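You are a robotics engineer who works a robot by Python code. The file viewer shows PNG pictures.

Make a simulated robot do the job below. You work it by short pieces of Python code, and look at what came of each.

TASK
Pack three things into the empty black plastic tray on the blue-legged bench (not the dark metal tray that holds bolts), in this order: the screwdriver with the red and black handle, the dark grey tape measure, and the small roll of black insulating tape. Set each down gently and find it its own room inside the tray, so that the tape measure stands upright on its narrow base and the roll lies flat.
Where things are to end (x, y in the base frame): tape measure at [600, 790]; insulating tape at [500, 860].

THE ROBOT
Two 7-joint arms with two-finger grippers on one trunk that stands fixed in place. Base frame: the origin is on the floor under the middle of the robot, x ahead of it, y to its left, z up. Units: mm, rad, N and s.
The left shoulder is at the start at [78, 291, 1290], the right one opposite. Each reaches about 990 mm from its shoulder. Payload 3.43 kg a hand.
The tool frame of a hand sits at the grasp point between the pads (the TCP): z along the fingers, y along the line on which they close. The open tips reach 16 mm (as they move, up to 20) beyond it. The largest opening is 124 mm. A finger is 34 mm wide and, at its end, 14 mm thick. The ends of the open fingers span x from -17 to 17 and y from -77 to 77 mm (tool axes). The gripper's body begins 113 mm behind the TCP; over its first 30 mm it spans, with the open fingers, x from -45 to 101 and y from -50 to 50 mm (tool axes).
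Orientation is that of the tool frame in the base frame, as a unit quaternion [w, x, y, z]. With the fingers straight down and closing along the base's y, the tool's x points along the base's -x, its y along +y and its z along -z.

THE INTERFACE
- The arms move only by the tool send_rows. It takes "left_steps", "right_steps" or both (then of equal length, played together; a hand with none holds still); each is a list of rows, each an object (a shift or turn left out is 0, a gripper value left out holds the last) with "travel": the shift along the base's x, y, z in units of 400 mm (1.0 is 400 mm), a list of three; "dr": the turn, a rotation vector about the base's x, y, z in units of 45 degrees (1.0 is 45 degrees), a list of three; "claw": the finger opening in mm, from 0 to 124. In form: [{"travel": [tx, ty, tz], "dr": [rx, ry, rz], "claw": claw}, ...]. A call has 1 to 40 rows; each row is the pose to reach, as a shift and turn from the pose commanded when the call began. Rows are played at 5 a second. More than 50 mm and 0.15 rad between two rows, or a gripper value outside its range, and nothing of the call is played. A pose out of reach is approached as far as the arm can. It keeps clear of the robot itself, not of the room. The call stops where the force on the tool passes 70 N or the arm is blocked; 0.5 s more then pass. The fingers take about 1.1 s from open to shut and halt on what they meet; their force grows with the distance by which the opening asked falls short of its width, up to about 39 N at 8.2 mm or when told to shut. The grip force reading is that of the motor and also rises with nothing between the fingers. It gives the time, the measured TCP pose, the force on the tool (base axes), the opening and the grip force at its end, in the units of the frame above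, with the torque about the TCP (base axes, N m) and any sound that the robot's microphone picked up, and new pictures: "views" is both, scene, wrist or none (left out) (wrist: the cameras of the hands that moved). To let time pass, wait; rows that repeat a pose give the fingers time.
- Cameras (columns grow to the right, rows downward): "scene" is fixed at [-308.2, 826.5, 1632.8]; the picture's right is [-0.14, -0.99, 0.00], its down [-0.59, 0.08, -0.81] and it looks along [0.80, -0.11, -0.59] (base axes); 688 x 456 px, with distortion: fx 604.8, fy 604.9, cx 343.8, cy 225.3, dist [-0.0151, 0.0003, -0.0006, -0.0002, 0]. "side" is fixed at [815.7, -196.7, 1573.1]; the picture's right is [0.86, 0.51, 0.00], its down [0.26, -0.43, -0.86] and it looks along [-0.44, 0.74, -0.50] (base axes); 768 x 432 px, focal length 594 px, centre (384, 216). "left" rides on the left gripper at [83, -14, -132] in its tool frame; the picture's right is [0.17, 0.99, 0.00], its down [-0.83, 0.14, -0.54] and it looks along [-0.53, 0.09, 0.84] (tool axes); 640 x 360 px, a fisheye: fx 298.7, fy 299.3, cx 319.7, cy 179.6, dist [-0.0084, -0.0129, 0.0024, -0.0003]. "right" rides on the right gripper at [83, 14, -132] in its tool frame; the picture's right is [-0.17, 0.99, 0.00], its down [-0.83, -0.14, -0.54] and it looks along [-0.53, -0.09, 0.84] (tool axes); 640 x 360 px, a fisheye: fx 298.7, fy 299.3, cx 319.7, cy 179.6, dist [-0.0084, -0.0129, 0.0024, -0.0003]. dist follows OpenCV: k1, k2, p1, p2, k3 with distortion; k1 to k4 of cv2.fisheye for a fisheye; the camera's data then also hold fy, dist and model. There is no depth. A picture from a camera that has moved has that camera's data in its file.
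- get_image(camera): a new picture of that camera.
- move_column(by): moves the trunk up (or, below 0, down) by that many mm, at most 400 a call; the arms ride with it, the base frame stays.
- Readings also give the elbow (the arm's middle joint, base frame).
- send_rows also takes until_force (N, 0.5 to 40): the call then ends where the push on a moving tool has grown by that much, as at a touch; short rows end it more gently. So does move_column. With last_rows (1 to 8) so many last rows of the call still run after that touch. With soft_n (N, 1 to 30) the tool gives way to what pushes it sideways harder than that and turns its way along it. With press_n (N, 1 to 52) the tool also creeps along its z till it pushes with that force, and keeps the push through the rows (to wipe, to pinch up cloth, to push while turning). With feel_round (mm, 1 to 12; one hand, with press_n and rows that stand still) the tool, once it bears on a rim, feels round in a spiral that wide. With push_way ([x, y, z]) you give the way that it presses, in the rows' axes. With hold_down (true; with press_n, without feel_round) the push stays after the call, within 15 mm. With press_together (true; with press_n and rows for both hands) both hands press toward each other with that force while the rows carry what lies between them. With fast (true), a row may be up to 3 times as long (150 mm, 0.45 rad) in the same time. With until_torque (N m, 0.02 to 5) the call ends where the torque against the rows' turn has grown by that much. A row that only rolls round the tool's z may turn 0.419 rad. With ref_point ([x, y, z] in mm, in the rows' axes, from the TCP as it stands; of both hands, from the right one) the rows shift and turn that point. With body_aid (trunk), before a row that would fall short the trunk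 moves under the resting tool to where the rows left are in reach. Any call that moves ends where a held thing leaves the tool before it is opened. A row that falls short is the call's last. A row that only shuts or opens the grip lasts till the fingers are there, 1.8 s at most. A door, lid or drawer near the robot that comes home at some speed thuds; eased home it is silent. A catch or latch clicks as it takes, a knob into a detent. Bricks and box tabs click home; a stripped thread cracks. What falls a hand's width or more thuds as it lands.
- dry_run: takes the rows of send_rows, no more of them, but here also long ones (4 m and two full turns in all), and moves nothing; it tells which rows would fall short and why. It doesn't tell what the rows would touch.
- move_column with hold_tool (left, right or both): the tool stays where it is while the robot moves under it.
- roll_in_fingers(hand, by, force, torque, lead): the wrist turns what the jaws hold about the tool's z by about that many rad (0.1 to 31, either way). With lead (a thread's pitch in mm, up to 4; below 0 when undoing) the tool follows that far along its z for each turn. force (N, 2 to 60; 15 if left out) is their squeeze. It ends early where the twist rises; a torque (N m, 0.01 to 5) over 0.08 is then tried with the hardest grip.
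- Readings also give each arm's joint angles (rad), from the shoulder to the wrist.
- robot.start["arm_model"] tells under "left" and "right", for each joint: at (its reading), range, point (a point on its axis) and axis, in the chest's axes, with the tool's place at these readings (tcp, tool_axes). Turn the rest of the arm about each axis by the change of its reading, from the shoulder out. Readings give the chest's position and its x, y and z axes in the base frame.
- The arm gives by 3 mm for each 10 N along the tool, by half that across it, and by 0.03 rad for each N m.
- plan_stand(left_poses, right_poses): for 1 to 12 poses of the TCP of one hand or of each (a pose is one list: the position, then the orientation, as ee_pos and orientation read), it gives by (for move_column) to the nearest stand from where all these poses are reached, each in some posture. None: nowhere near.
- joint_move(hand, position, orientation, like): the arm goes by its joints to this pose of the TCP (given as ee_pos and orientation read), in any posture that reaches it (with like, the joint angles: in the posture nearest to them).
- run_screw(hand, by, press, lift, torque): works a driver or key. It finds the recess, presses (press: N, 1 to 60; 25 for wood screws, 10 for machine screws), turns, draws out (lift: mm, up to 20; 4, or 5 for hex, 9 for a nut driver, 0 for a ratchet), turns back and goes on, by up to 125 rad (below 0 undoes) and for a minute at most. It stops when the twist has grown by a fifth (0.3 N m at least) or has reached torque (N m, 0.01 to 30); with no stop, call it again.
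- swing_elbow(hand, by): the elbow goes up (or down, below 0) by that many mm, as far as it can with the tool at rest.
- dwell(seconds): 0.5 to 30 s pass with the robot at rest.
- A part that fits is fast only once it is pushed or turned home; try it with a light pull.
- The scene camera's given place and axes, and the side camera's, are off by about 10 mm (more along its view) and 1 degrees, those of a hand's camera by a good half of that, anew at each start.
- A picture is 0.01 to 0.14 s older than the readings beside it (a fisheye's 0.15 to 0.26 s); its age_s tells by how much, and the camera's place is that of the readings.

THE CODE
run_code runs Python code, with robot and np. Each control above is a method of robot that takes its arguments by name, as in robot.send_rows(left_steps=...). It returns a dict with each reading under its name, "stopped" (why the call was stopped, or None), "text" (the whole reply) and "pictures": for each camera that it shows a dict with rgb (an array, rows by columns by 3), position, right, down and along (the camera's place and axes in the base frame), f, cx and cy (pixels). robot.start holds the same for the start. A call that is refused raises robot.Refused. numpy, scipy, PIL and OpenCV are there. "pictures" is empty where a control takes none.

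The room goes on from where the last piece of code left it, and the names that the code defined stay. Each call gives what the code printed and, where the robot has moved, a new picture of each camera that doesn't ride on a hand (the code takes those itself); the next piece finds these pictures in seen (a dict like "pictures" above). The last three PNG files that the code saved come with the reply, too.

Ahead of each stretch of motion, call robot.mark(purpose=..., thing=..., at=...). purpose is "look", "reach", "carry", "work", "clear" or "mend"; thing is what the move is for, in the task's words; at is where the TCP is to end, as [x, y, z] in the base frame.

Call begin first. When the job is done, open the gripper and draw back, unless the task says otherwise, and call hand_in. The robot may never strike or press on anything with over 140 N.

Request:
begin()

```text
The code runs in /workdir/runs/start0.
time: 0.0
left_ee_pos: [455.8, 544.5, 1179.4]
left_orientation: [0.0, -0.001, 1.0, 0.0]
left_contact_force: [-0.2, -0.4, -0.7]
left_torque: [-0.05, 0.01, -0.02]
left_opening: 124.0
left_gripper_force: 0.1
left_joint angles: [0.237, 2.26, 0.271, 1.84, -1.323, 0.625, 2.103]
left_elbow: [170.8, 584.1, 1524.4]
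right_ee_pos: [432.2, 36.4, 1222.6]
right_orientation: [0.0, -0.001, 1.0, 0.0]
right_contact_force: [0.5, 0.4, 0.7]
right_torque: [0.02, -0.01, -0.01]
right_opening: 124.1
right_gripper_force: 0.1
right_joint angles: [2.747, -0.031, -1.597, 1.641, -1.459, 0.684, -3.011]
right_elbow: [374.5, -245.5, 1531.6]
trunk travel left (down, up): [-446.0, 145.0]
chest position: [60.4, 0.3, 1298.9]
chest axes: [[0.8841, 0.0004, -0.4673], [-0.0004, 1.0, 0.0], [0.4673, 0.0002, 0.8841]]
at 0 s; pictures: scene, side
```

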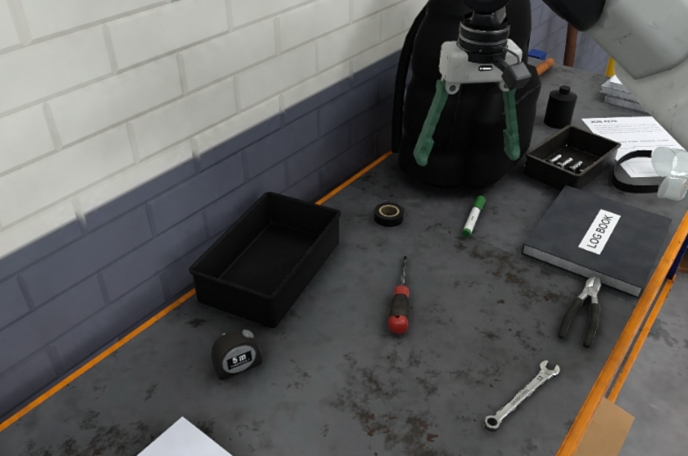

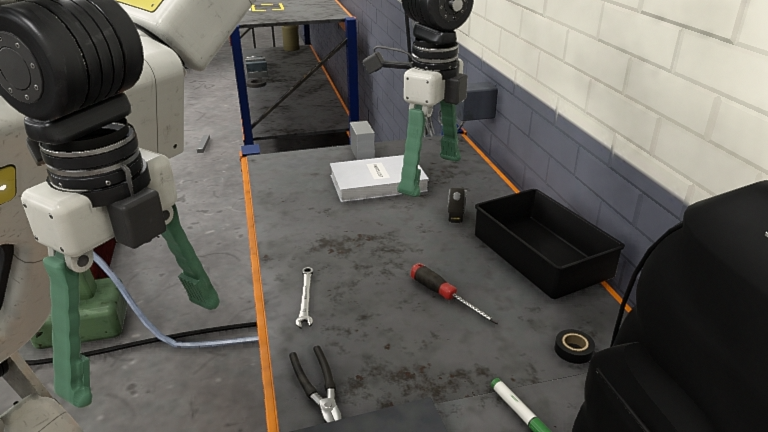

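```python
from PIL import Image
import cv2
print(robot.start.keys())
print(robot.start['text'])
print(robot.start['arm_model'])
P0={}
for c in ['scene','side','left','right']:
    r=robot.get_image(camera=c)
    p=r['pictures'][c]; P0[c]=p
    print(c,{k:v for k,v in p.items() if k!='rgb'})
def up(img,name,box=None,s=3,gamma=1.0):
    im=img
    if gamma!=1.0:
        im=(255*(im/255.0)**gamma).astype(np.uint8)
    im=Image.fromarray(im)
    if box: im=im.crop(box)
    im=im.resize((int(im.width*s),int(im.height*s)),Image.BICUBIC); im.save(name)
up(P0['left']['rgb'],'left.png',s=2)
up(P0['scene']['rgb'],'scene.png',box=(170,170,450,400),s=4,gamma=0.6)
up(P0['side']['rgb'],'side.png',box=(390,160,660,380),s=4,gamma=0.6)
```

```text
dict_keys(['stopped', 'text', 'time', 'left_ee_pos', 'left_orientation', 'left_contact_force', 'left_torque', 'left_opening', 'left_gripper_force', 'left_joint angles', 'left_elbow', 'right_ee_pos', 'right_orientation', 'right_contact_force', 'right_torque', 'right_opening', 'right_gripper_force', 'right_joint angles', 'right_elbow', 'trunk travel left (down, up)', 'chest position', 'chest axes', 'pictures', 'arm_model'])
time: 0.0
left_ee_pos: [455.8, 544.5, 1179.4]
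left_orientation: [0.0, -0.001, 1.0, 0.0]
left_contact_force: [-0.2, -0.4, -0.7]
left_torque: [-0.05, 0.01, -0.02]
left_opening: 124.0
left_gripper_force: 0.1
left_joint angles: [0.237, 2.26, 0.271, 1.84, -1.323, 0.625, 2.103]
left_elbow: [170.8, 584.1, 1524.4]
right_ee_pos: [432.2, 36.4, 1222.6]
right_orientation: [0.0, -0.001, 1.0, 0.0]
right_contact_force: [0.5, 0.4, 0.7]
right_torque: [0.02, -0.01, -0.01]
right_opening: 124.1
right_gripper_force: 0.1
right_joint angles: [2.747, -0.031, -1.597, 1.641, -1.459, 0.684, -3.011]
right_elbow: [374.5, -245.5, 1531.6]
trunk travel left (down, up): [-446.0, 145.0]
chest position: [60.4, 0.3, 1298.9]
chest axes: [[0.8841, 0.0004, -0.4673], [-0.0004, 1.0, 0.0], [0.4673, 0.0002, 0.8841]]
{'left': {'at': [0.23824, 2.25985, 0.27105, 1.8394, -1.32348, 0.6243, 2.10365], 'range': [[-1.15192, 2.96706], [-0.40143, 2.56563], [-2.56563, 2.56563], [0.03491, 2.51327], [-1.46608, 1.46608], [-2.00713, 2.00713], [-3.00197, 3.00197]], 'point': [[20.0, 216.0, 0.0], [20.0, 291.0, 0.0], [2.7, 380.1, 71.3], [-9.2, 582.5, 251.5], [239.9, 503.5, 342.7], [291.4, 544.0, 296.3], [317.1, 544.0, 247.6]], 'axis': [[0.0, -1.0, 0.0], [0.9718, 0.0, 0.236], [0.15, -0.7718, -0.6179], [0.4356, 0.6126, -0.6595], [-0.0909, -0.699, -0.7093], [-0.7617, 0.5076, -0.4027], [-0.4674, -0.0001, 0.884]], 'slides': [False, False, False, False, False, False, False], 'tcp': [405.9, 544.0, 79.7], 'tool_axes': [[-0.884, -0.0005, -0.4674], [-0.0004, 1.0, -0.0002], [0.4674, 0.0001, -0.884]]}, 'right': {'at': [2.74802, -0.03211, -1.59785, 1.64043, -1.45997, 0.68452, -3.00999], 'range': [[-1.15192, 2.96706], [-0.40143, 2.56563], [-2.56563, 2.56563], [0.03491, 2.51327], [-1.46608, 1.46608], [-2.00713, 2.00713], [-3.00197, 3.00197]], 'point': [[20.0, -216.1, 0.0], [20.0, -291.0, 0.0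], [64.2, -287.3, 106.6], [167.9, -246.5, 353.9], [176.3, 30.2, 354.7], [249.9, 36.8, 323.3], [275.6, 36.9, 274.7]], 'axis': [[0.0, -1.0, 0.0], [0.9235, 0.0, -0.3835], [0.3833, 0.0322, 0.9231], [-0.9235, 0.027, 0.3826], [0.3833, 0.1016, 0.918], [-0.1162, 0.9913, -0.0612], [0.4676, 0.0002, -0.884]], 'slides': [False, False, False, False, False, False, False], 'tcp': [364.4, 36.9, 106.7], 'tool_axes': [[-0.884, 0.0, -0.4676], [-0.0001, 1.0, 0.0002], [0.4676, 0.0002, -0.884]]}}
scene {'position': array([-308.2,  826.5, 1632.8]), 'right': array([-0.1356, -0.9908,  0.    ]), 'down': array([-0.5871,  0.0804, -0.8055]), 'along': array([ 0.7981, -0.1092, -0.5926]), 'f': 604.8, 'cx': 343.8, 'cy': 225.3, 'fy': 604.9, 'dist': array([-0.0151,  0.0003, -0.0006, -0.0002,  0.    ]), 'model': 'radial', 'age_s': 0.055}
side {'position': array([ 815.7, -196.7, 1573.1]), 'right': array([0.858 , 0.5137, 0.    ]), 'down': array([ 0.2581, -0.4311, -0.8646]), 'along': array([-0.4441,  0.7418, -0.5025]), 'f': 593.5, 'cx': 384.0, 'cy': 216.0, 'age_s': 0.082}
left {'position': array([ 373.6,  529.7, 1312.6]), 'right': array([-1.679e-01,  9.858e-01,  7.000e-04]), 'down': array([0.8301, 0.1411, 0.5393]), 'along': array([ 0.5316,  0.0911, -0.8421]), 'f': 298.7, 'cx': 319.7, 'cy': 179.6, 'fy': 299.3, 'dist': array([-0.0084, -0.0129,  0.0024, -0.0003]), 'model': 'fisheye', 'age_s': 0.212}
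right {'position': array([ 350.8,   50.2, 1355.4]), 'right': array([ 1.634e-01,  9.866e-01, -7.000e-04]), 'down': array([ 0.8311, -0.1373,  0.5388]), 'along': array([ 0.5314, -0.0886, -0.8424]), 'f': 298.7, 'cx': 319.7, 'cy': 179.6, 'fy': 299.3, 'dist': array([-0.0084, -0.0129,  0.0024, -0.0003]), 'model': 'fisheye', 'age_s': 0.233}
at 0 s; pictures: left.png, scene.png, side.png
```

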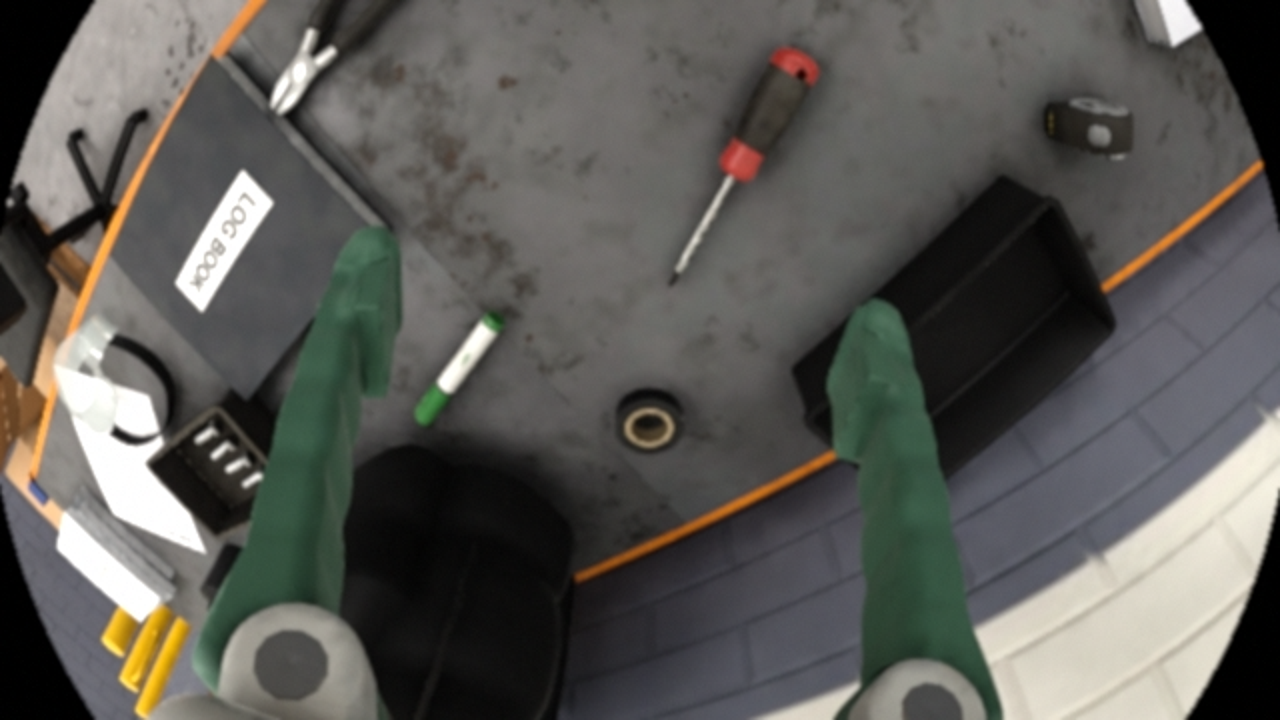

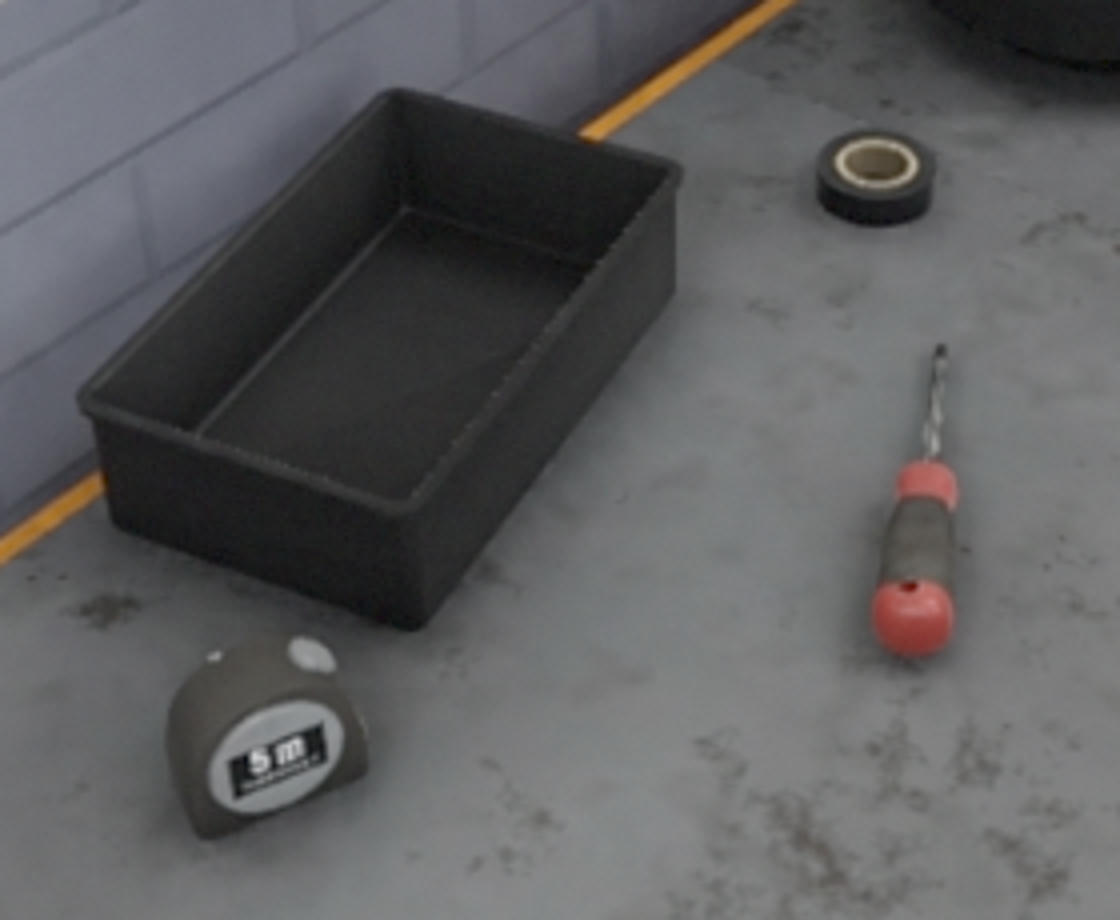

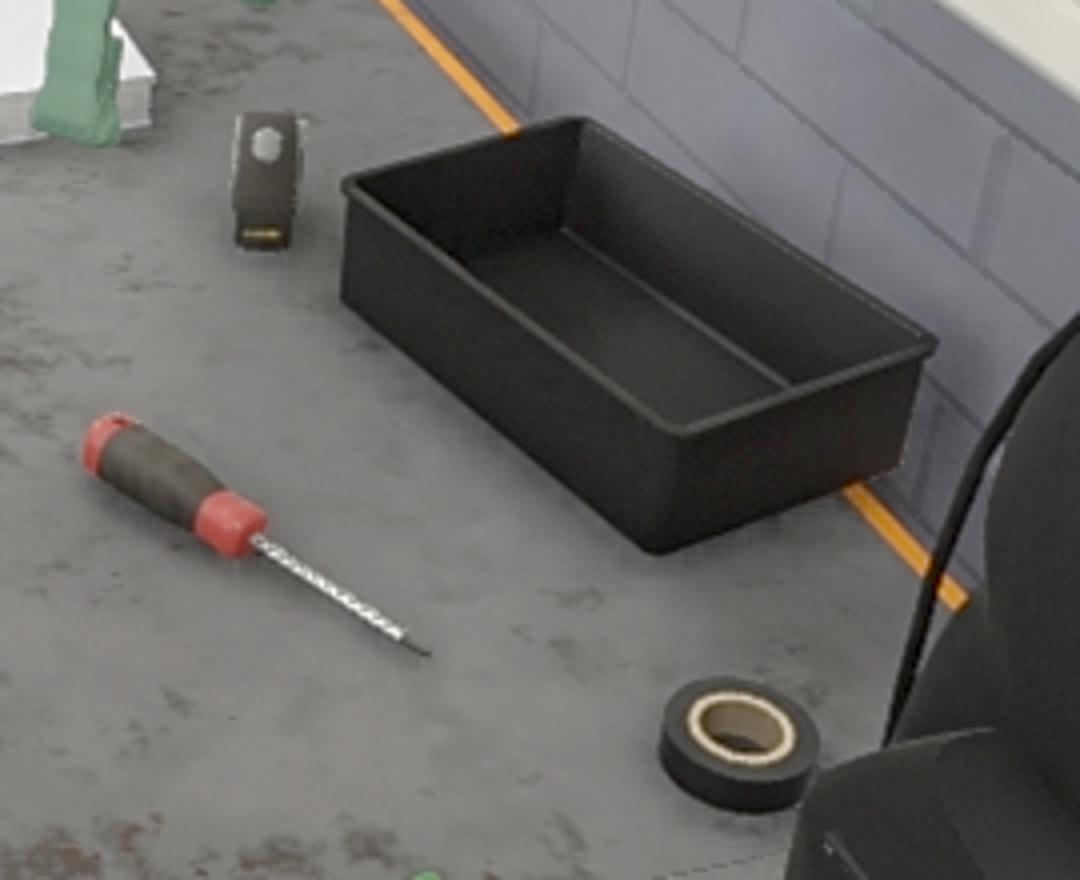

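```python
from scipy.spatial.transform import Rotation as R
from scipy.optimize import least_squares
def camR(p): return np.array([p['right'],p['down'],p['along']],float)
def Kof(p): return np.array([[p['f'],0,p['cx']],[0,p.get('fy',p['f']),p['cy']],[0,0,1.]])
def ray(p,uv):
    uv=np.array(uv,float).reshape(-1,1,2)
    m=p.get('model')
    if m=='fisheye': n=cv2.fisheye.undistortPoints(uv,Kof(p),np.array(p['dist'],float))
    elif m: n=cv2.undistortPoints(uv,Kof(p),np.array(p['dist'],float))
    else: n=cv2.undistortPoints(uv,Kof(p),None)
    n=n.reshape(-1,2); d=np.c_[n,np.ones(len(n))]@camR(p)
    d/=np.linalg.norm(d,axis=1)[:,None]
    return d[0] if len(d)==1 else d
def proj(p,X):
    X=np.array(X,float).reshape(-1,3)
    c=(X-np.array(p['position']))@camR(p).T
    m=p.get('model')
    if m=='fisheye': uv,_=cv2.fisheye.projectPoints(c.reshape(-1,1,3),np.zeros(3),np.zeros(3),Kof(p),np.array(p['dist'],float))
    else: uv,_=cv2.projectPoints(c,np.zeros(3),np.zeros(3),Kof(p),np.array(p['dist'],float) if m else None)
    uv=uv.reshape(-1,2)
    return uv[0] if len(uv)==1 else uv
def onz(p,uv,z):
    d=ray(p,uv); o=np.array(p['position'],float)
    return o+d*(z-o[2])/d[2]
def tri(obs):
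    A=np.zeros((3,3));b=np.zeros(3)
    for p,uv in obs:
        d=ray(p,uv);M=np.eye(3)-np.outer(d,d);A+=M;b+=M@np.array(p['position'])
    X=np.linalg.solve(A,b)
    return X,[np.round(proj(p,X)-uv,1) for p,uv in obs]
def un(xy,o,s): return np.array(o)+(np.array(xy)+0.5)/s-0.5
sc=lambda *xy: un(xy,(170,170),4); sd=lambda *xy: un(xy,(390,160),4); lf=lambda *xy: un(xy,(0,0),2)
pts={
'tip':dict(scene=sc(941,346),side=sd(431,655),left=lf(672,285)),
'roll':dict(scene=sc(877,163),side=sd(741,727),left=lf(650,427)),
'A':dict(scene=sc(408,510),side=sd(345,185),left=lf(1055,200)),
'B':dict(scene=sc(82,402),side=sd(582,119),left=lf(1115,325)),
'C':dict(scene=sc(393,90),side=sd(937,345)),
'D':dict(scene=sc(682,168),side=sd(678,433),left=lf(794,370)),
'Ab':dict(scene=sc(418,630),side=sd(343,298),left=lf(1003,176)),
'Db':dict(scene=sc(675,292),side=sd(655,553)),
'btn':dict(scene=sc(312,655),side=sd(266,145),left=lf(1099,135)),
'hole':dict(scene=sc(909,587),side=sd(118,420),left=lf(801,75)),
}
for k,o in pts.items():
    X,e=tri([(P0[c],uv) for c,uv in o.items()]); print(k,X.round(1),e)
up(P0['scene']['rgb'],'scene.png',box=(380,0,688,456),s=3)
up(P0['side']['rgb'],'side.png',box=(230,100,630,432),s=3)
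up(P0['right']['rgb'],'right.png',s=2)
```

```text
tip [571.5 588.5 892.3] [array([-0.7,  0.7]), array([-2. ,  0.1]), array([-0.4,  2.7])]
roll [702.9 594.2 907.6] [array([-0.5,  1.4]), array([-1.7,  0.1]), array([-0.5,  2.9])]
A [415.8 844.3 959.9] [array([0.4, 1.6]), array([-1.5, -0.2]), array([0.3, 3.6])]
B [499.1 978.9 959.9] [array([0.4, 2.5]), array([-1.9,  0.4]), array([0.5, 4.5])]
C [722.2 839.1 964.7] [array([0.3, 0.5]), array([ 0.5, -0.4])]
D [623.6 700.9 955.2] [array([2.7, 7.7]), array([-9.5,  2.7]), array([ 4.7, 20. ])]
Ab [420.  844.3 888.4] [array([0.7, 0.9]), array([-1.7,  0.7]), array([1.5, 3.3])]
Db [635.8 709.3 891.8] [array([-0.5, -0.6]), array([-0.7,  0.6])]
btn [353.2 882.8 947. ] [array([1.5, 1.7]), array([-1.3,  0.6]), array([2. , 3.8])]
hole [389.5 641.6 918.8] [array([ 0.4, -0. ]), array([-1.3,  0.5]), array([1.5, 2. ])]
at 0 s; pictures: scene.png, side.png, right.png
```

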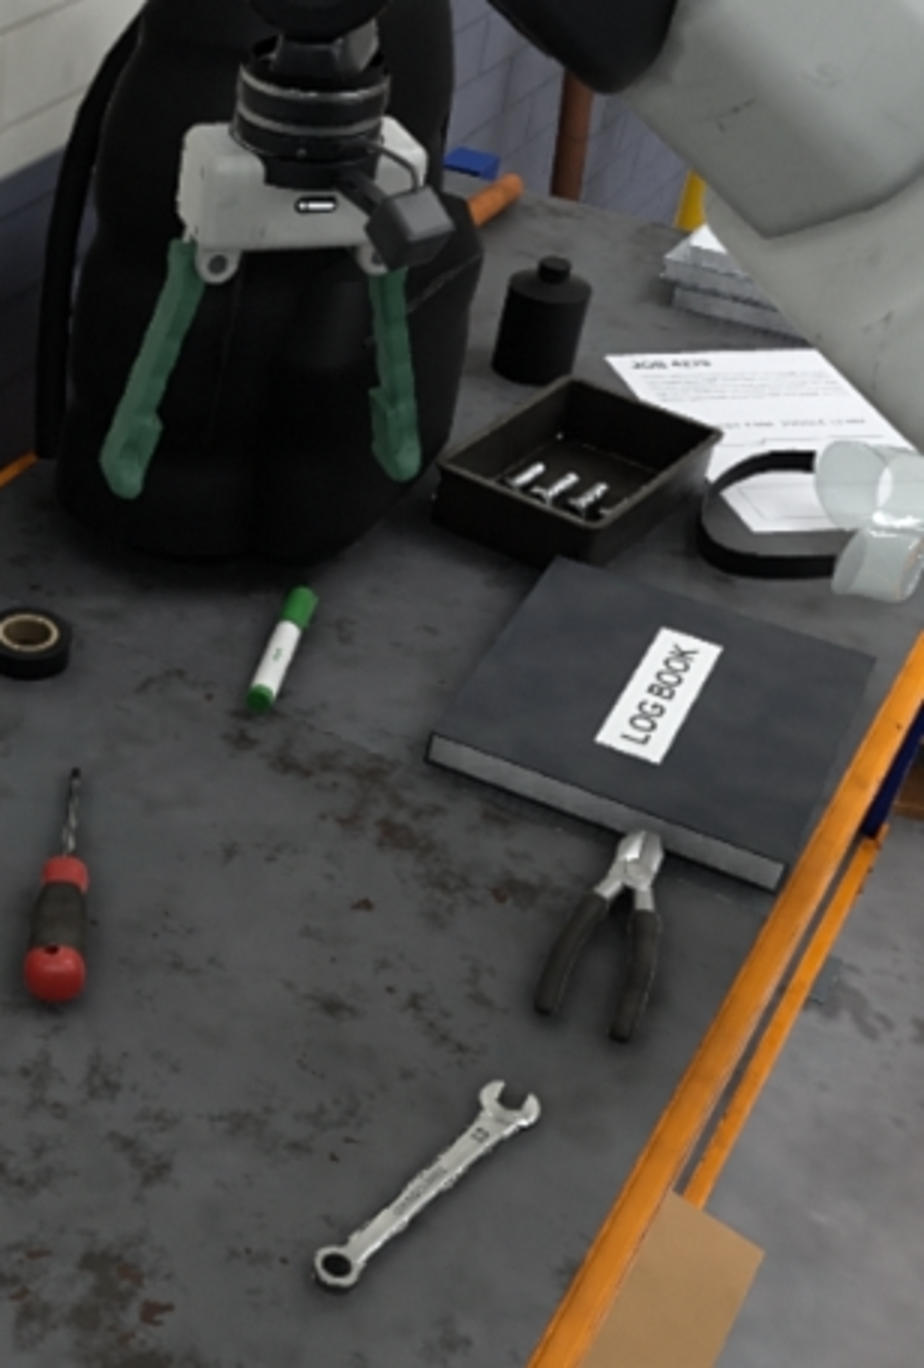

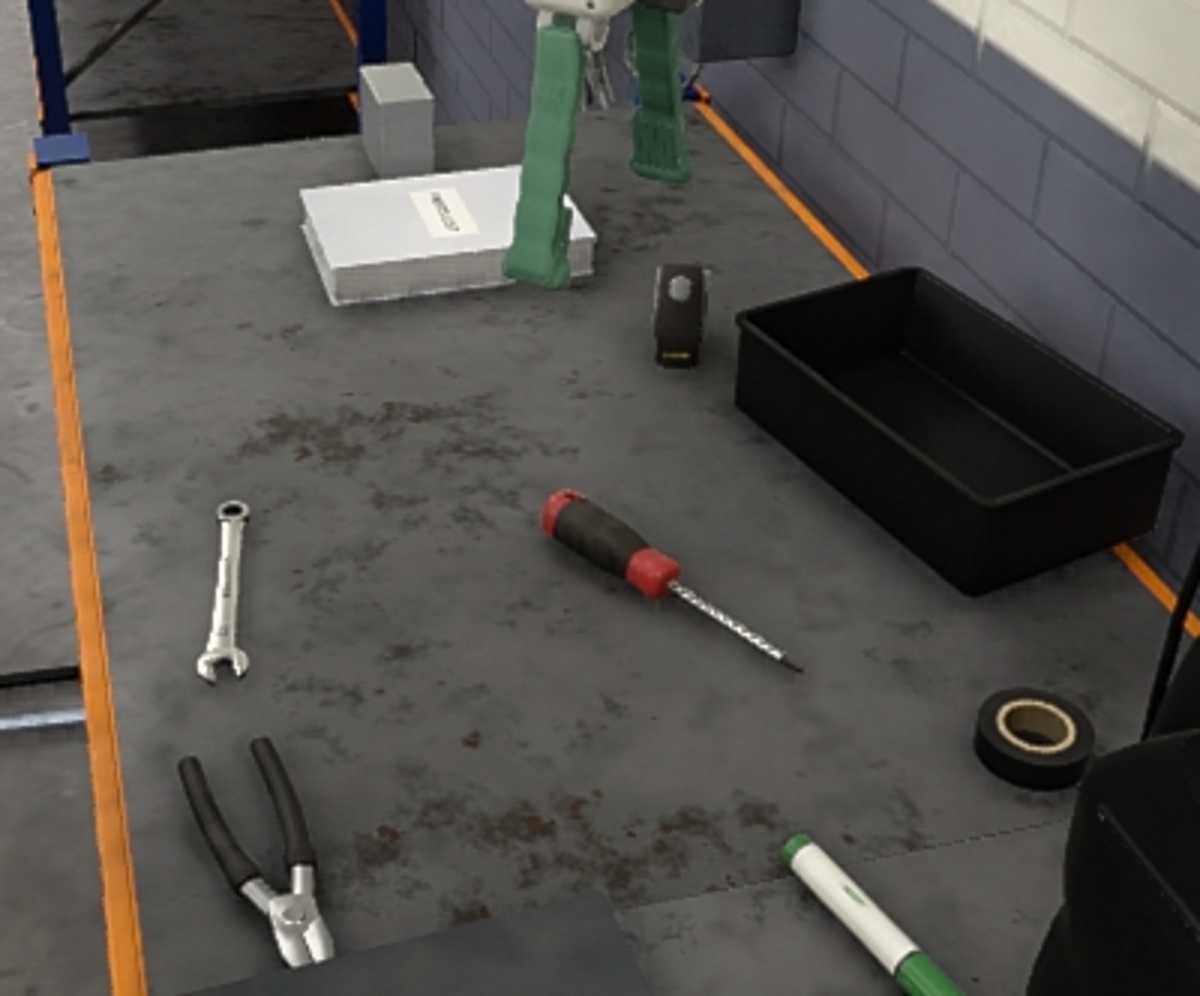

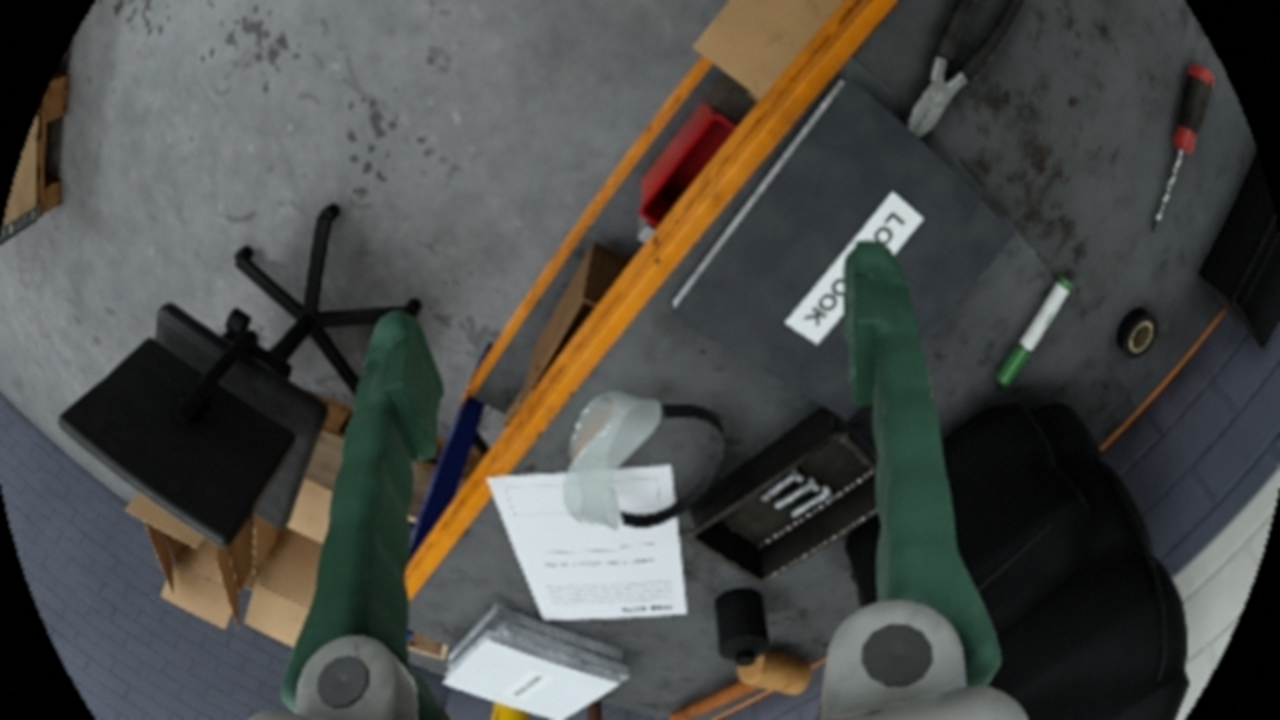

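```python
sc2=lambda *xy: un(xy,(380,0),3); sd2=lambda *xy: un(xy,(230,100),3)
pts['D'].pop('left',None); pts['Db']['left']=lf(794,370); pts['Db']['right']=lf(1200,271)
pts['tip']['right']=lf(1155,229); pts['roll']['right']=lf(1142,335)
pts.update({
'ring':dict(scene=sc2(337,1266),side=sd2(233,511)),
'mark':dict(scene=sc2(259,699),side=sd2(795,848),left=lf(493,322),right=lf(1065,285)),
'rust':dict(scene=sc2(362,905),side=sd2(472,740),left=lf(508,82),right=lf(1073,101)),
'l1':dict(scene=sc2(595,740),left=lf(273,205),right=lf(924,218)),
'l2':dict(scene=sc2(660,764),left=lf(244,170),right=lf(893,191)),
'l3':dict(scene=sc2(722,646),left=lf(175,283),right=lf(785,321)),
'l4':dict(scene=sc2(662,627),left=lf(201,312),right=lf(816,345)),
'paper':dict(scene=sc2(606,356),left=lf(205,552),right=lf(686,613)),
})
known=[(np.array([455.8,544.5+68,1164]),dict(scene=sc2(125,493),side=sd2(662,180))),
       (np.array([455.8,544.5-68,1164]),dict(scene=sc2(402,476),side=sd2(537,283)))]
cams=['scene','side','left','right']
def adj(p,d):
    q=dict(p); Rm=R.from_rotvec(d[3:]).as_matrix()
    q['position']=np.array(p['position'])+d[:3]
    for k in ['right','down','along']: q[k]=Rm@np.array(p[k])
    return q
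names=list(pts)
X0=np.array([tri([(P0[c],uv) for c,uv in pts[k].items()])[0] for k in names])
def res(x):
    D=x[:24].reshape(4,6); X=x[24:].reshape(-1,3); C={c:adj(P0[c],D[i]) for i,c in enumerate(cams)}
    r=[]
    for i,c in enumerate(cams):
        s=1 if i<2 else 0.55
        r+=list(D[i,:3]/(7*s))+list(D[i,3:]/(0.011*s))
    for k,Xk in zip(names,X):
        w=1.5 if k in('A','B','C','D','Ab','Db') else 0.6
        for c,uv in pts[k].items(): r+=list((proj(C[c],Xk)-uv)/w)
    for Xk,o in known:
        for c,uv in o.items(): r+=list((proj(C[c],Xk)-uv)/1.5)
    return np.array(r)
s=least_squares(res,np.r_[np.zeros(24),X0.ravel()],x_scale=np.r_[np.tile([1,1,1,.001,.001,.001],4),np.ones(X0.size)],loss='soft_l1')
D=s.x[:24].reshape(4,6); print(D.round(4), s.cost)
C0={c:adj(P0[c],D[i]) for i,c in enumerate(cams)}
for k in names:
    X,e=tri([(C0[c],uv) for c,uv in pts[k].items()]); print(k,X.round(1),e)
for Xk,o in known: print([ (proj(C0[c],Xk)-uv).round(1) for c,uv in o.items()])
up(P0['scene']['rgb'],'scene.png',s=2,gamma=0.7)
up(P0['side']['rgb'],'side.png',box=(300,0,768,330),s=3,gamma=0.7)
```

```text
[[ 5.3465e+00  2.1986e+00 -4.9947e+00 -1.9000e-03  4.9000e-03  7.5000e-03]
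 [ 4.7562e+00 -1.8854e+00 -2.0933e+00  2.3000e-03 -2.4000e-03  5.1000e-03]
 [ 4.0834e+00  4.1120e+00  1.4888e+00  6.6000e-03  1.5000e-03 -2.0000e-03]
 [-1.2238e+00  9.9840e-01  3.3906e+00 -4.0000e-04 -6.4000e-03  2.1000e-03]] 17.338180762902873
tip [573.8 595.7 886.4] [array([-0.4, -0.1]), array([-0.4, -0.5]), array([-0.1, -0. ]), array([-0.4,  0.2])]
roll [706.  601.7 901.3] [array([0. , 0.3]), array([-0.4, -0.1]), array([ 0.3, -0. ]), array([-0.1,  0.5])]
A [416.2 851.7 955.8] [array([-0.5,  0.2]), array([ 0.1, -0.8]), array([-1.2, -0.2])]
B [499.4 986.3 956.6] [array([-0.5,  0. ]), array([-0.5, -0. ]), array([-0.4,  0.5])]
C [721.5 848.2 957.6] [array([-0., -0.]), array([0., 0.])]
D [637.8 712.8 956.9] [array([-0.1, -0.2]), array([-0.1,  0.2])]
Ab [420.6 851.9 883.8] [array([-0.2, -0.2]), array([-0.2,  0.2]), array([0. , 0.1])]
Db [635.8 717.9 884.8] [array([-0.8, -0.8]), array([-0.5,  0.3]), array([-0.4, -0.5]), array([0., 0.])]
btn [353.1 889.9 943.4] [array([0.4, 0.4]), array([ 0.2, -0.1]), array([0.1, 0.2])]
hole [390.7 648.3 912.7] [array([0.4, 0. ]), array([0.5, 0.1]), array([ 0.3, -0.4])]
ring [192.  548.9 886.6] [array([-0.3, -0.2]), array([-0.2,  0.1])]
mark [626.9 456.9 891.1] [array([ 0.7, -0.6]), array([1. , 0.6]), array([ 0.4, -0.2]), array([ 0.3, -0.9])]
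rust [435.5 450.6 879.5] [array([0.1, 0.3]), array([-0.1, -0.1]), array([-0.2,  0.9]), array([ 0.1, -0.3])]
l1 [535.8 266.5 907.7] [array([-0.2, -0.2]), array([ 0. , -0.4]), array([-0.1,  0.2])]
l2 [508.3 236.6 906.8] [array([-0.6, -0. ]), array([-0.5,  0.2]), array([-0.2, -0.4])]
l3 [618.5 136.9 909.9] [array([0.1, 0.3]), array([-0.1, -0.1]), array([0.2, 0.4])]
l4 [647.5 165.1 908.8] [array([ 0.4, -0. ]), array([0.3, 0.2]), array([ 0.1, -0.1])]
paper [1086.6   -2.6  887.2] [array([-0. ,  0.1]), array([-0. , -0.2]), array([0. , 0.2])]
[array([ 0.1, -0.7]), array([-0.7,  0.8])]
[array([-4.6, -0.7]), array([ 0.3, -0.2])]
at 0 s; pictures: scene.png, side.png
```

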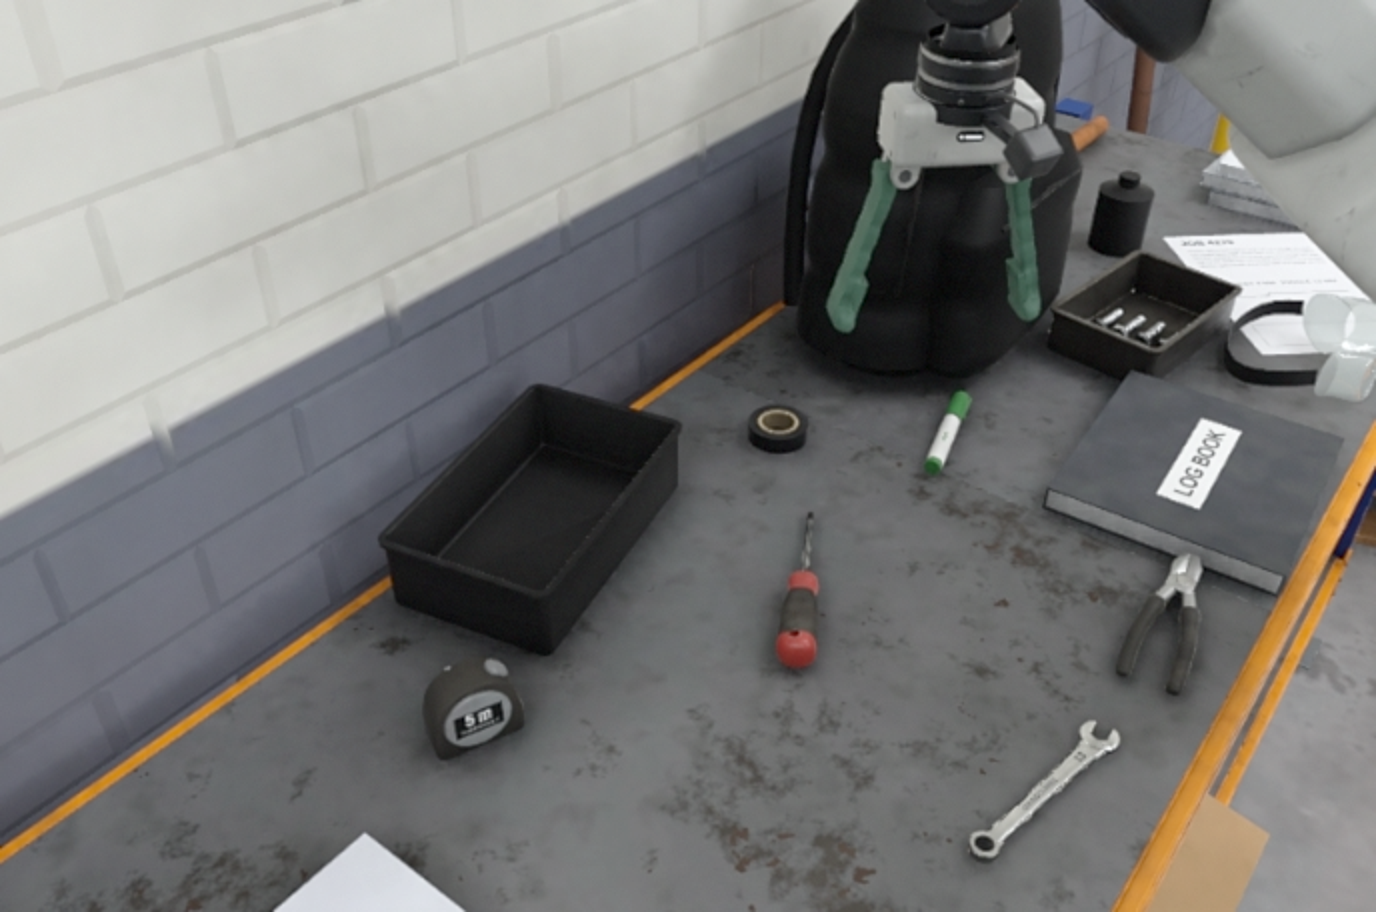

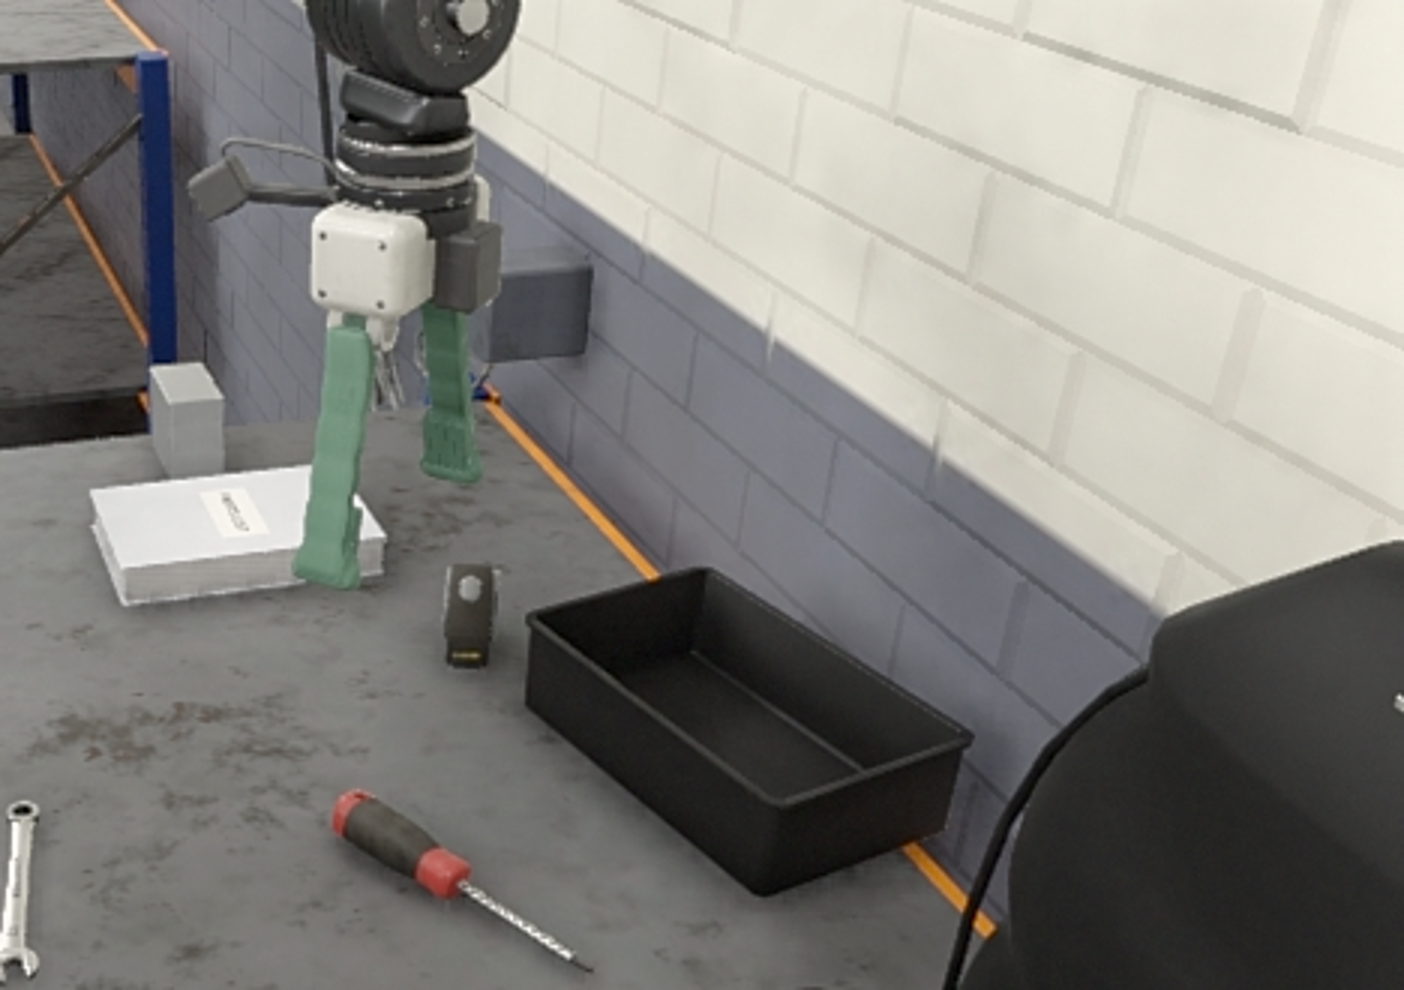

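```python
sc3=lambda *xy: un(xy,(0,0),2); sd3=lambda *xy: un(xy,(300,0),3)
for a in [(163,440),(392,300),(563,225)]:
    for b in [(938,455),(770,340),(1170,600),(648,235)]:
        X,e=tri([(C0['scene'],sc3(*a)),(C0['side'],sd3(*b))]); print(a,b,X.round(),e)
print('edge')
for uv in [(5,855),(385,584),(640,404),(780,308)]: print(onz(C0['scene'],sc3(*uv),883).round())
for uv in [(495,410),(650,572),(910,852),(988,928)]: print(onz(C0['side'],sd3(*uv),883).round())
# top-down ortho views
def ortho(p,z,x0,x1,y0,y1,s=2,gamma=0.6):
    xs=np.arange(x0,x1,1/s); ys=np.arange(y1,y0,-1/s)
    XX,YY=np.meshgrid(xs,ys); uv=proj(p,np.c_[XX.ravel(),YY.ravel(),np.full(XX.size,z)]).astype(np.float32)
    im=cv2.remap(p['rgb'],uv[:,0].reshape(XX.shape),uv[:,1].reshape(XX.shape),cv2.INTER_CUBIC)
    im=(255*(im/255.)**gamma).astype(np.uint8).copy()
    st=50 if s<4 else 20
    for x in range(int(np.ceil(x0/st))*st,x1,st):
        cv2.putText(im,str(x),(int((x-x0)*s),12),0,0.4,(255,255,0))
        for y in range(int(np.ceil(y0/st))*st,y1,st):
            cv2.drawMarker(im,(int((x-x0)*s),int((y1-y)*s)),(0,255,255),0,6)
    for y in range(int(np.ceil(y0/st))*st,y1,st): cv2.putText(im,str(y),(0,int((y1-y)*s)),0,0.4,(255,255,0))
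    return im
Image.fromarray(np.vstack([ortho(C0[c],899,360,600,580,680,s=4) for c in ['scene','side','left']])).save('a.png')
Image.fromarray(np.hstack([ortho(C0[c],901,650,760,550,660,s=4) for c in ['scene','side','left']])).save('b.png')
def crop(p,c,h=40,s=6,gamma=0.6,marks=None,lines=None):
    uv=proj(p,c); x0,y0=int(uv[0]-h),int(uv[1]-h)
    im=Image.fromarray((255*(p['rgb']/255.)**gamma).astype(np.uint8)).crop((x0,y0,x0+2*h,y0+2*h)).resize((2*h*s,2*h*s),Image.BICUBIC)
    im=np.array(im)
    f=lambda X: ((proj(p,X).reshape(-1,2)-[x0,y0]+0.5)*s-0.5)
    for L in (lines or []): cv2.polylines(im,[np.round(f(L)).astype(np.int32)],False,(0,255,0),1,cv2.LINE_AA)
    print('crop origin',x0,y0,'s',s)
    return im
Image.fromarray(np.hstack([crop(C0[c],[345,905,918],h=36,s=7) for c in ['scene','side','left']])).save('c.png')
```

```text
(163, 440) (938, 455) [ 615. 1179. 1000.] [array([-1.1, -1.7]), array([-1. ,  1.2])]
(163, 440) (770, 340) [ 484. 1129. 1087.] [array([-0.5, -0.7]), array([-0.3,  0.5])]
(163, 440) (1170, 600) [ 797. 1250.  883.] [array([-2.7, -4.5]), array([-3.2,  3.5])]
(163, 440) (648, 235) [ 387. 1093. 1159.] [array([-2.4, -4. ]), array([-1.6,  2.3])]
(392, 300) (938, 455) [ 651.  964. 1097.] [array([1.4, 2.6]), array([ 1.7, -2.1])]
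(392, 300) (770, 340) [ 534.  947. 1161.] [array([1.9, 3.4]), array([ 1.9, -2.4])]
(392, 300) (1170, 600) [ 805.  988. 1017.] [array([0.1, 0.2]), array([ 0.2, -0.1])]
(392, 300) (648, 235) [ 443.  935. 1216.] [array([0.3, 0.6]), array([ 0.3, -0.4])]
(563, 225) (938, 455) [ 671.  812. 1155.] [array([0.1, 0.1]), array([ 0.1, -0.1])]
(563, 225) (770, 340) [ 566.  813. 1205.] [array([0.4, 0.9]), array([ 0.6, -0.7])]
(563, 225) (1170, 600) [ 805.  812. 1094.] [array([-1., -2.]), array([-1.8,  2.1])]
(563, 225) (648, 235) [ 481.  816. 1250.] [array([-0.8, -1.6]), array([-0.8,  1.2])]
edge
[ 272. 1245.  883.]
[527. 995. 883.]
[783. 739. 883.]
[970. 549. 883.]
[ 168. 1352.  883.]
[ 424. 1099.  883.]
[704. 815. 883.]
[764. 761. 883.]
crop origin 203 314 s 7
crop origin 419 165 s 7
crop origin 510 26 s 7
at 0 s; pictures: a.png, b.png, c.png
```

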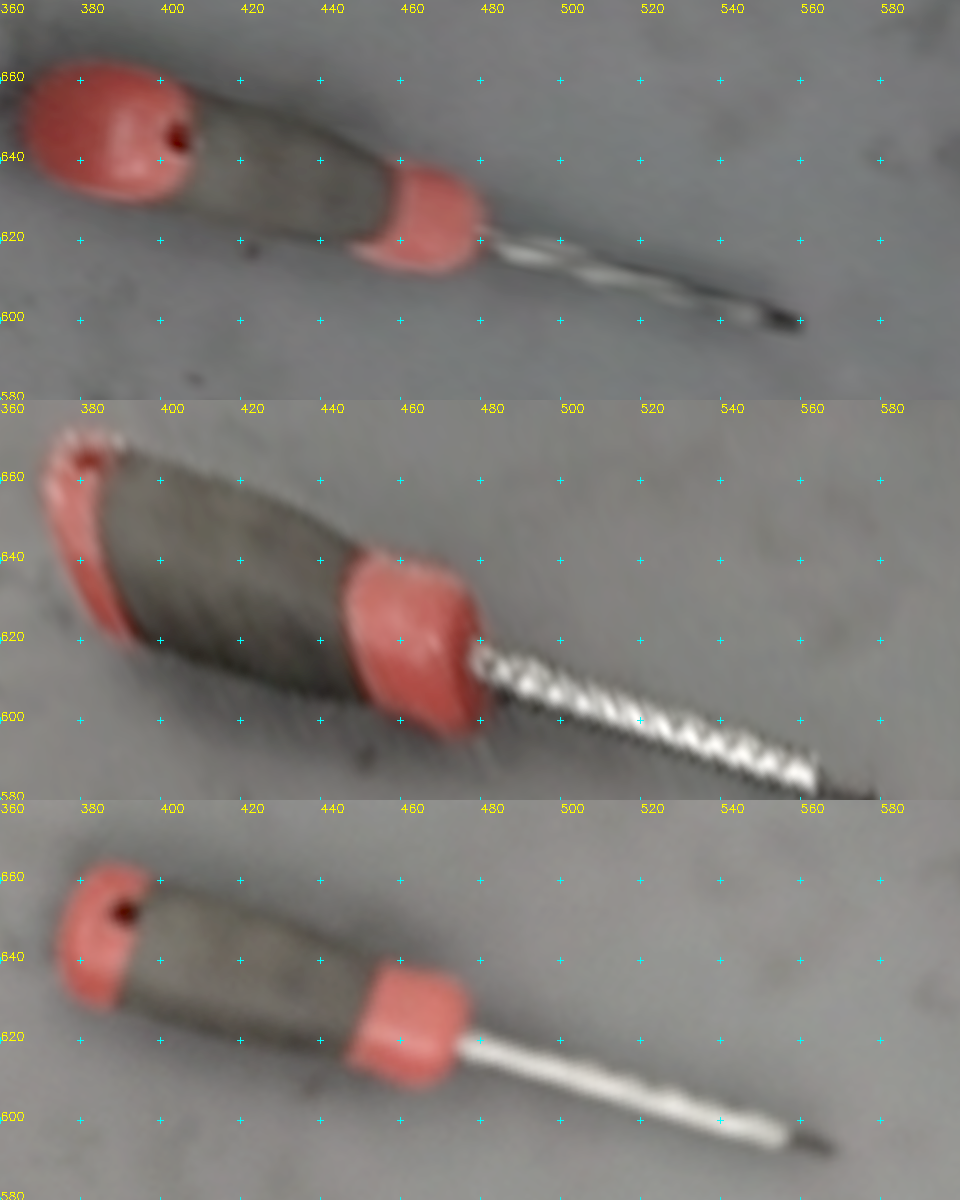

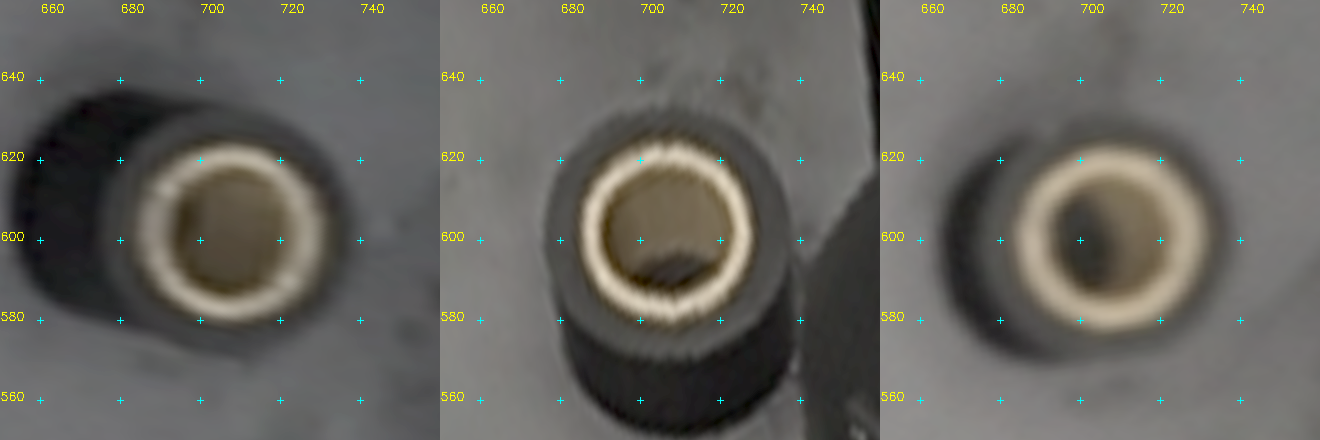

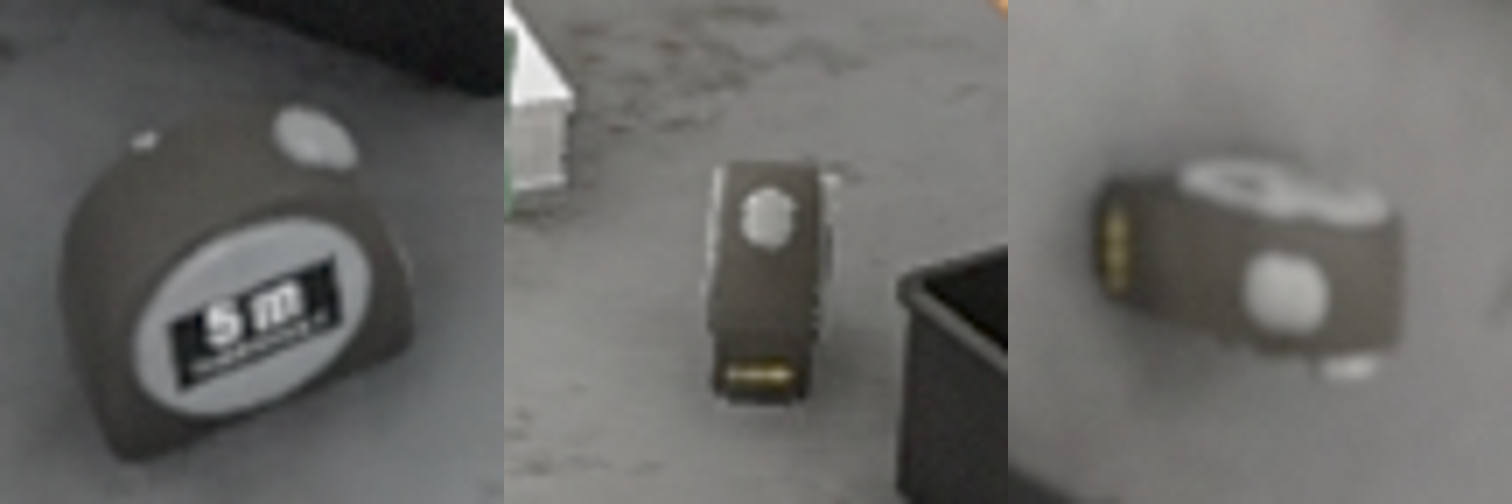

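```python
def onwall(p,uv,k):
    d=ray(p,uv); o=np.array(p['position']); t=(k-o[0]-o[1])/(d[0]+d[1]); return o+t*d
for k in (1614,1794):
    print(k,[onwall(C0['left'],lf(*uv),k).round() for uv in [(790,712),(1000,625),(1260,412)]],
      onwall(C0['right'],lf(1180,572),k).round(),
      onwall(C0['scene'],sc3(270,375),k).round(), onwall(C0['side'],sd3(850,395),k).round())
cs=lambda *xy: un(xy,(203,314),7); cd=lambda x,y: un((x-504,y),(419,165),7); cl=lambda x,y: un((x-1008,y),(510,26),7)
print('scene base', onz(C0['scene'],cs(122,463),883).round(1), onz(C0['scene'],cs(413,345),883).round(1))
print('side base', onz(C0['side'],cd(714,403),883).round(1), onz(C0['side'],cd(808,403),883).round(1))
print('left base', onz(C0['left'],cl(1100,180),883).round(1), onz(C0['left'],cl(1095,297),883).round(1))
print('yellow',tri([(C0['side'],cd(759,375)),(C0['left'],cl(1117,245))]))
print('clip',tri([(C0['side'],cd(832,180)),(C0['left'],cl(1348,369)),(C0['scene'],cs(146,140))]))
print('btn',tri([(C0['side'],cd(769,217)),(C0['left'],cl(1286,293)),(C0['scene'],cs(316,137))]))
Image.fromarray(np.hstack([ortho(C0[c],883,600,1100,250,800,s=1.2,gamma=0.4) for c in ['scene','left']])).save('a.png')
up(P0['side']['rgb'],'b.png',box=(540,150,768,432),s=4,gamma=0.4)
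up(P0['left']['rgb'],'c.png',s=2,gamma=0.45)
```

```text
1614 [array([ 861.,  753., 1100.]), array([ 719.,  895., 1103.]), array([ 489., 1125., 1081.])] [ 954.  660. 1094.] [ 556. 1058. 1093.] [ 569. 1045. 1090.]
1794 [array([ 984.,  810., 1045.]), array([ 806.,  988., 1049.]), array([ 518., 1276., 1022.])] [1043.  751. 1055.] [ 698. 1096. 1004.] [ 523. 1271. 1002.]
scene base [320.1 938.3 883. ] [345.7 874.2 883. ]
side base [347.5 869.7 883. ] [373.5 885.6 883. ]
left base [345.4 874.  883. ] [373.6 883.2 883. ]
yellow (array([359.35830077, 876.75369429, 893.54000342]), [array([-0. ,  0.1]), array([0. , 0.1])])
clip (array([360.56609652, 925.7250932 , 940.42929706]), [array([0.5, 1.1]), array([2. , 0.1]), array([1.2, 0.1])])
btn (array([353.47056187, 889.88228566, 943.86328229]), [array([0.1, 0. ]), array([0.2, 0.3]), array([0.3, 0.3])])
at 0 s; pictures: a.png, b.png, c.png
```

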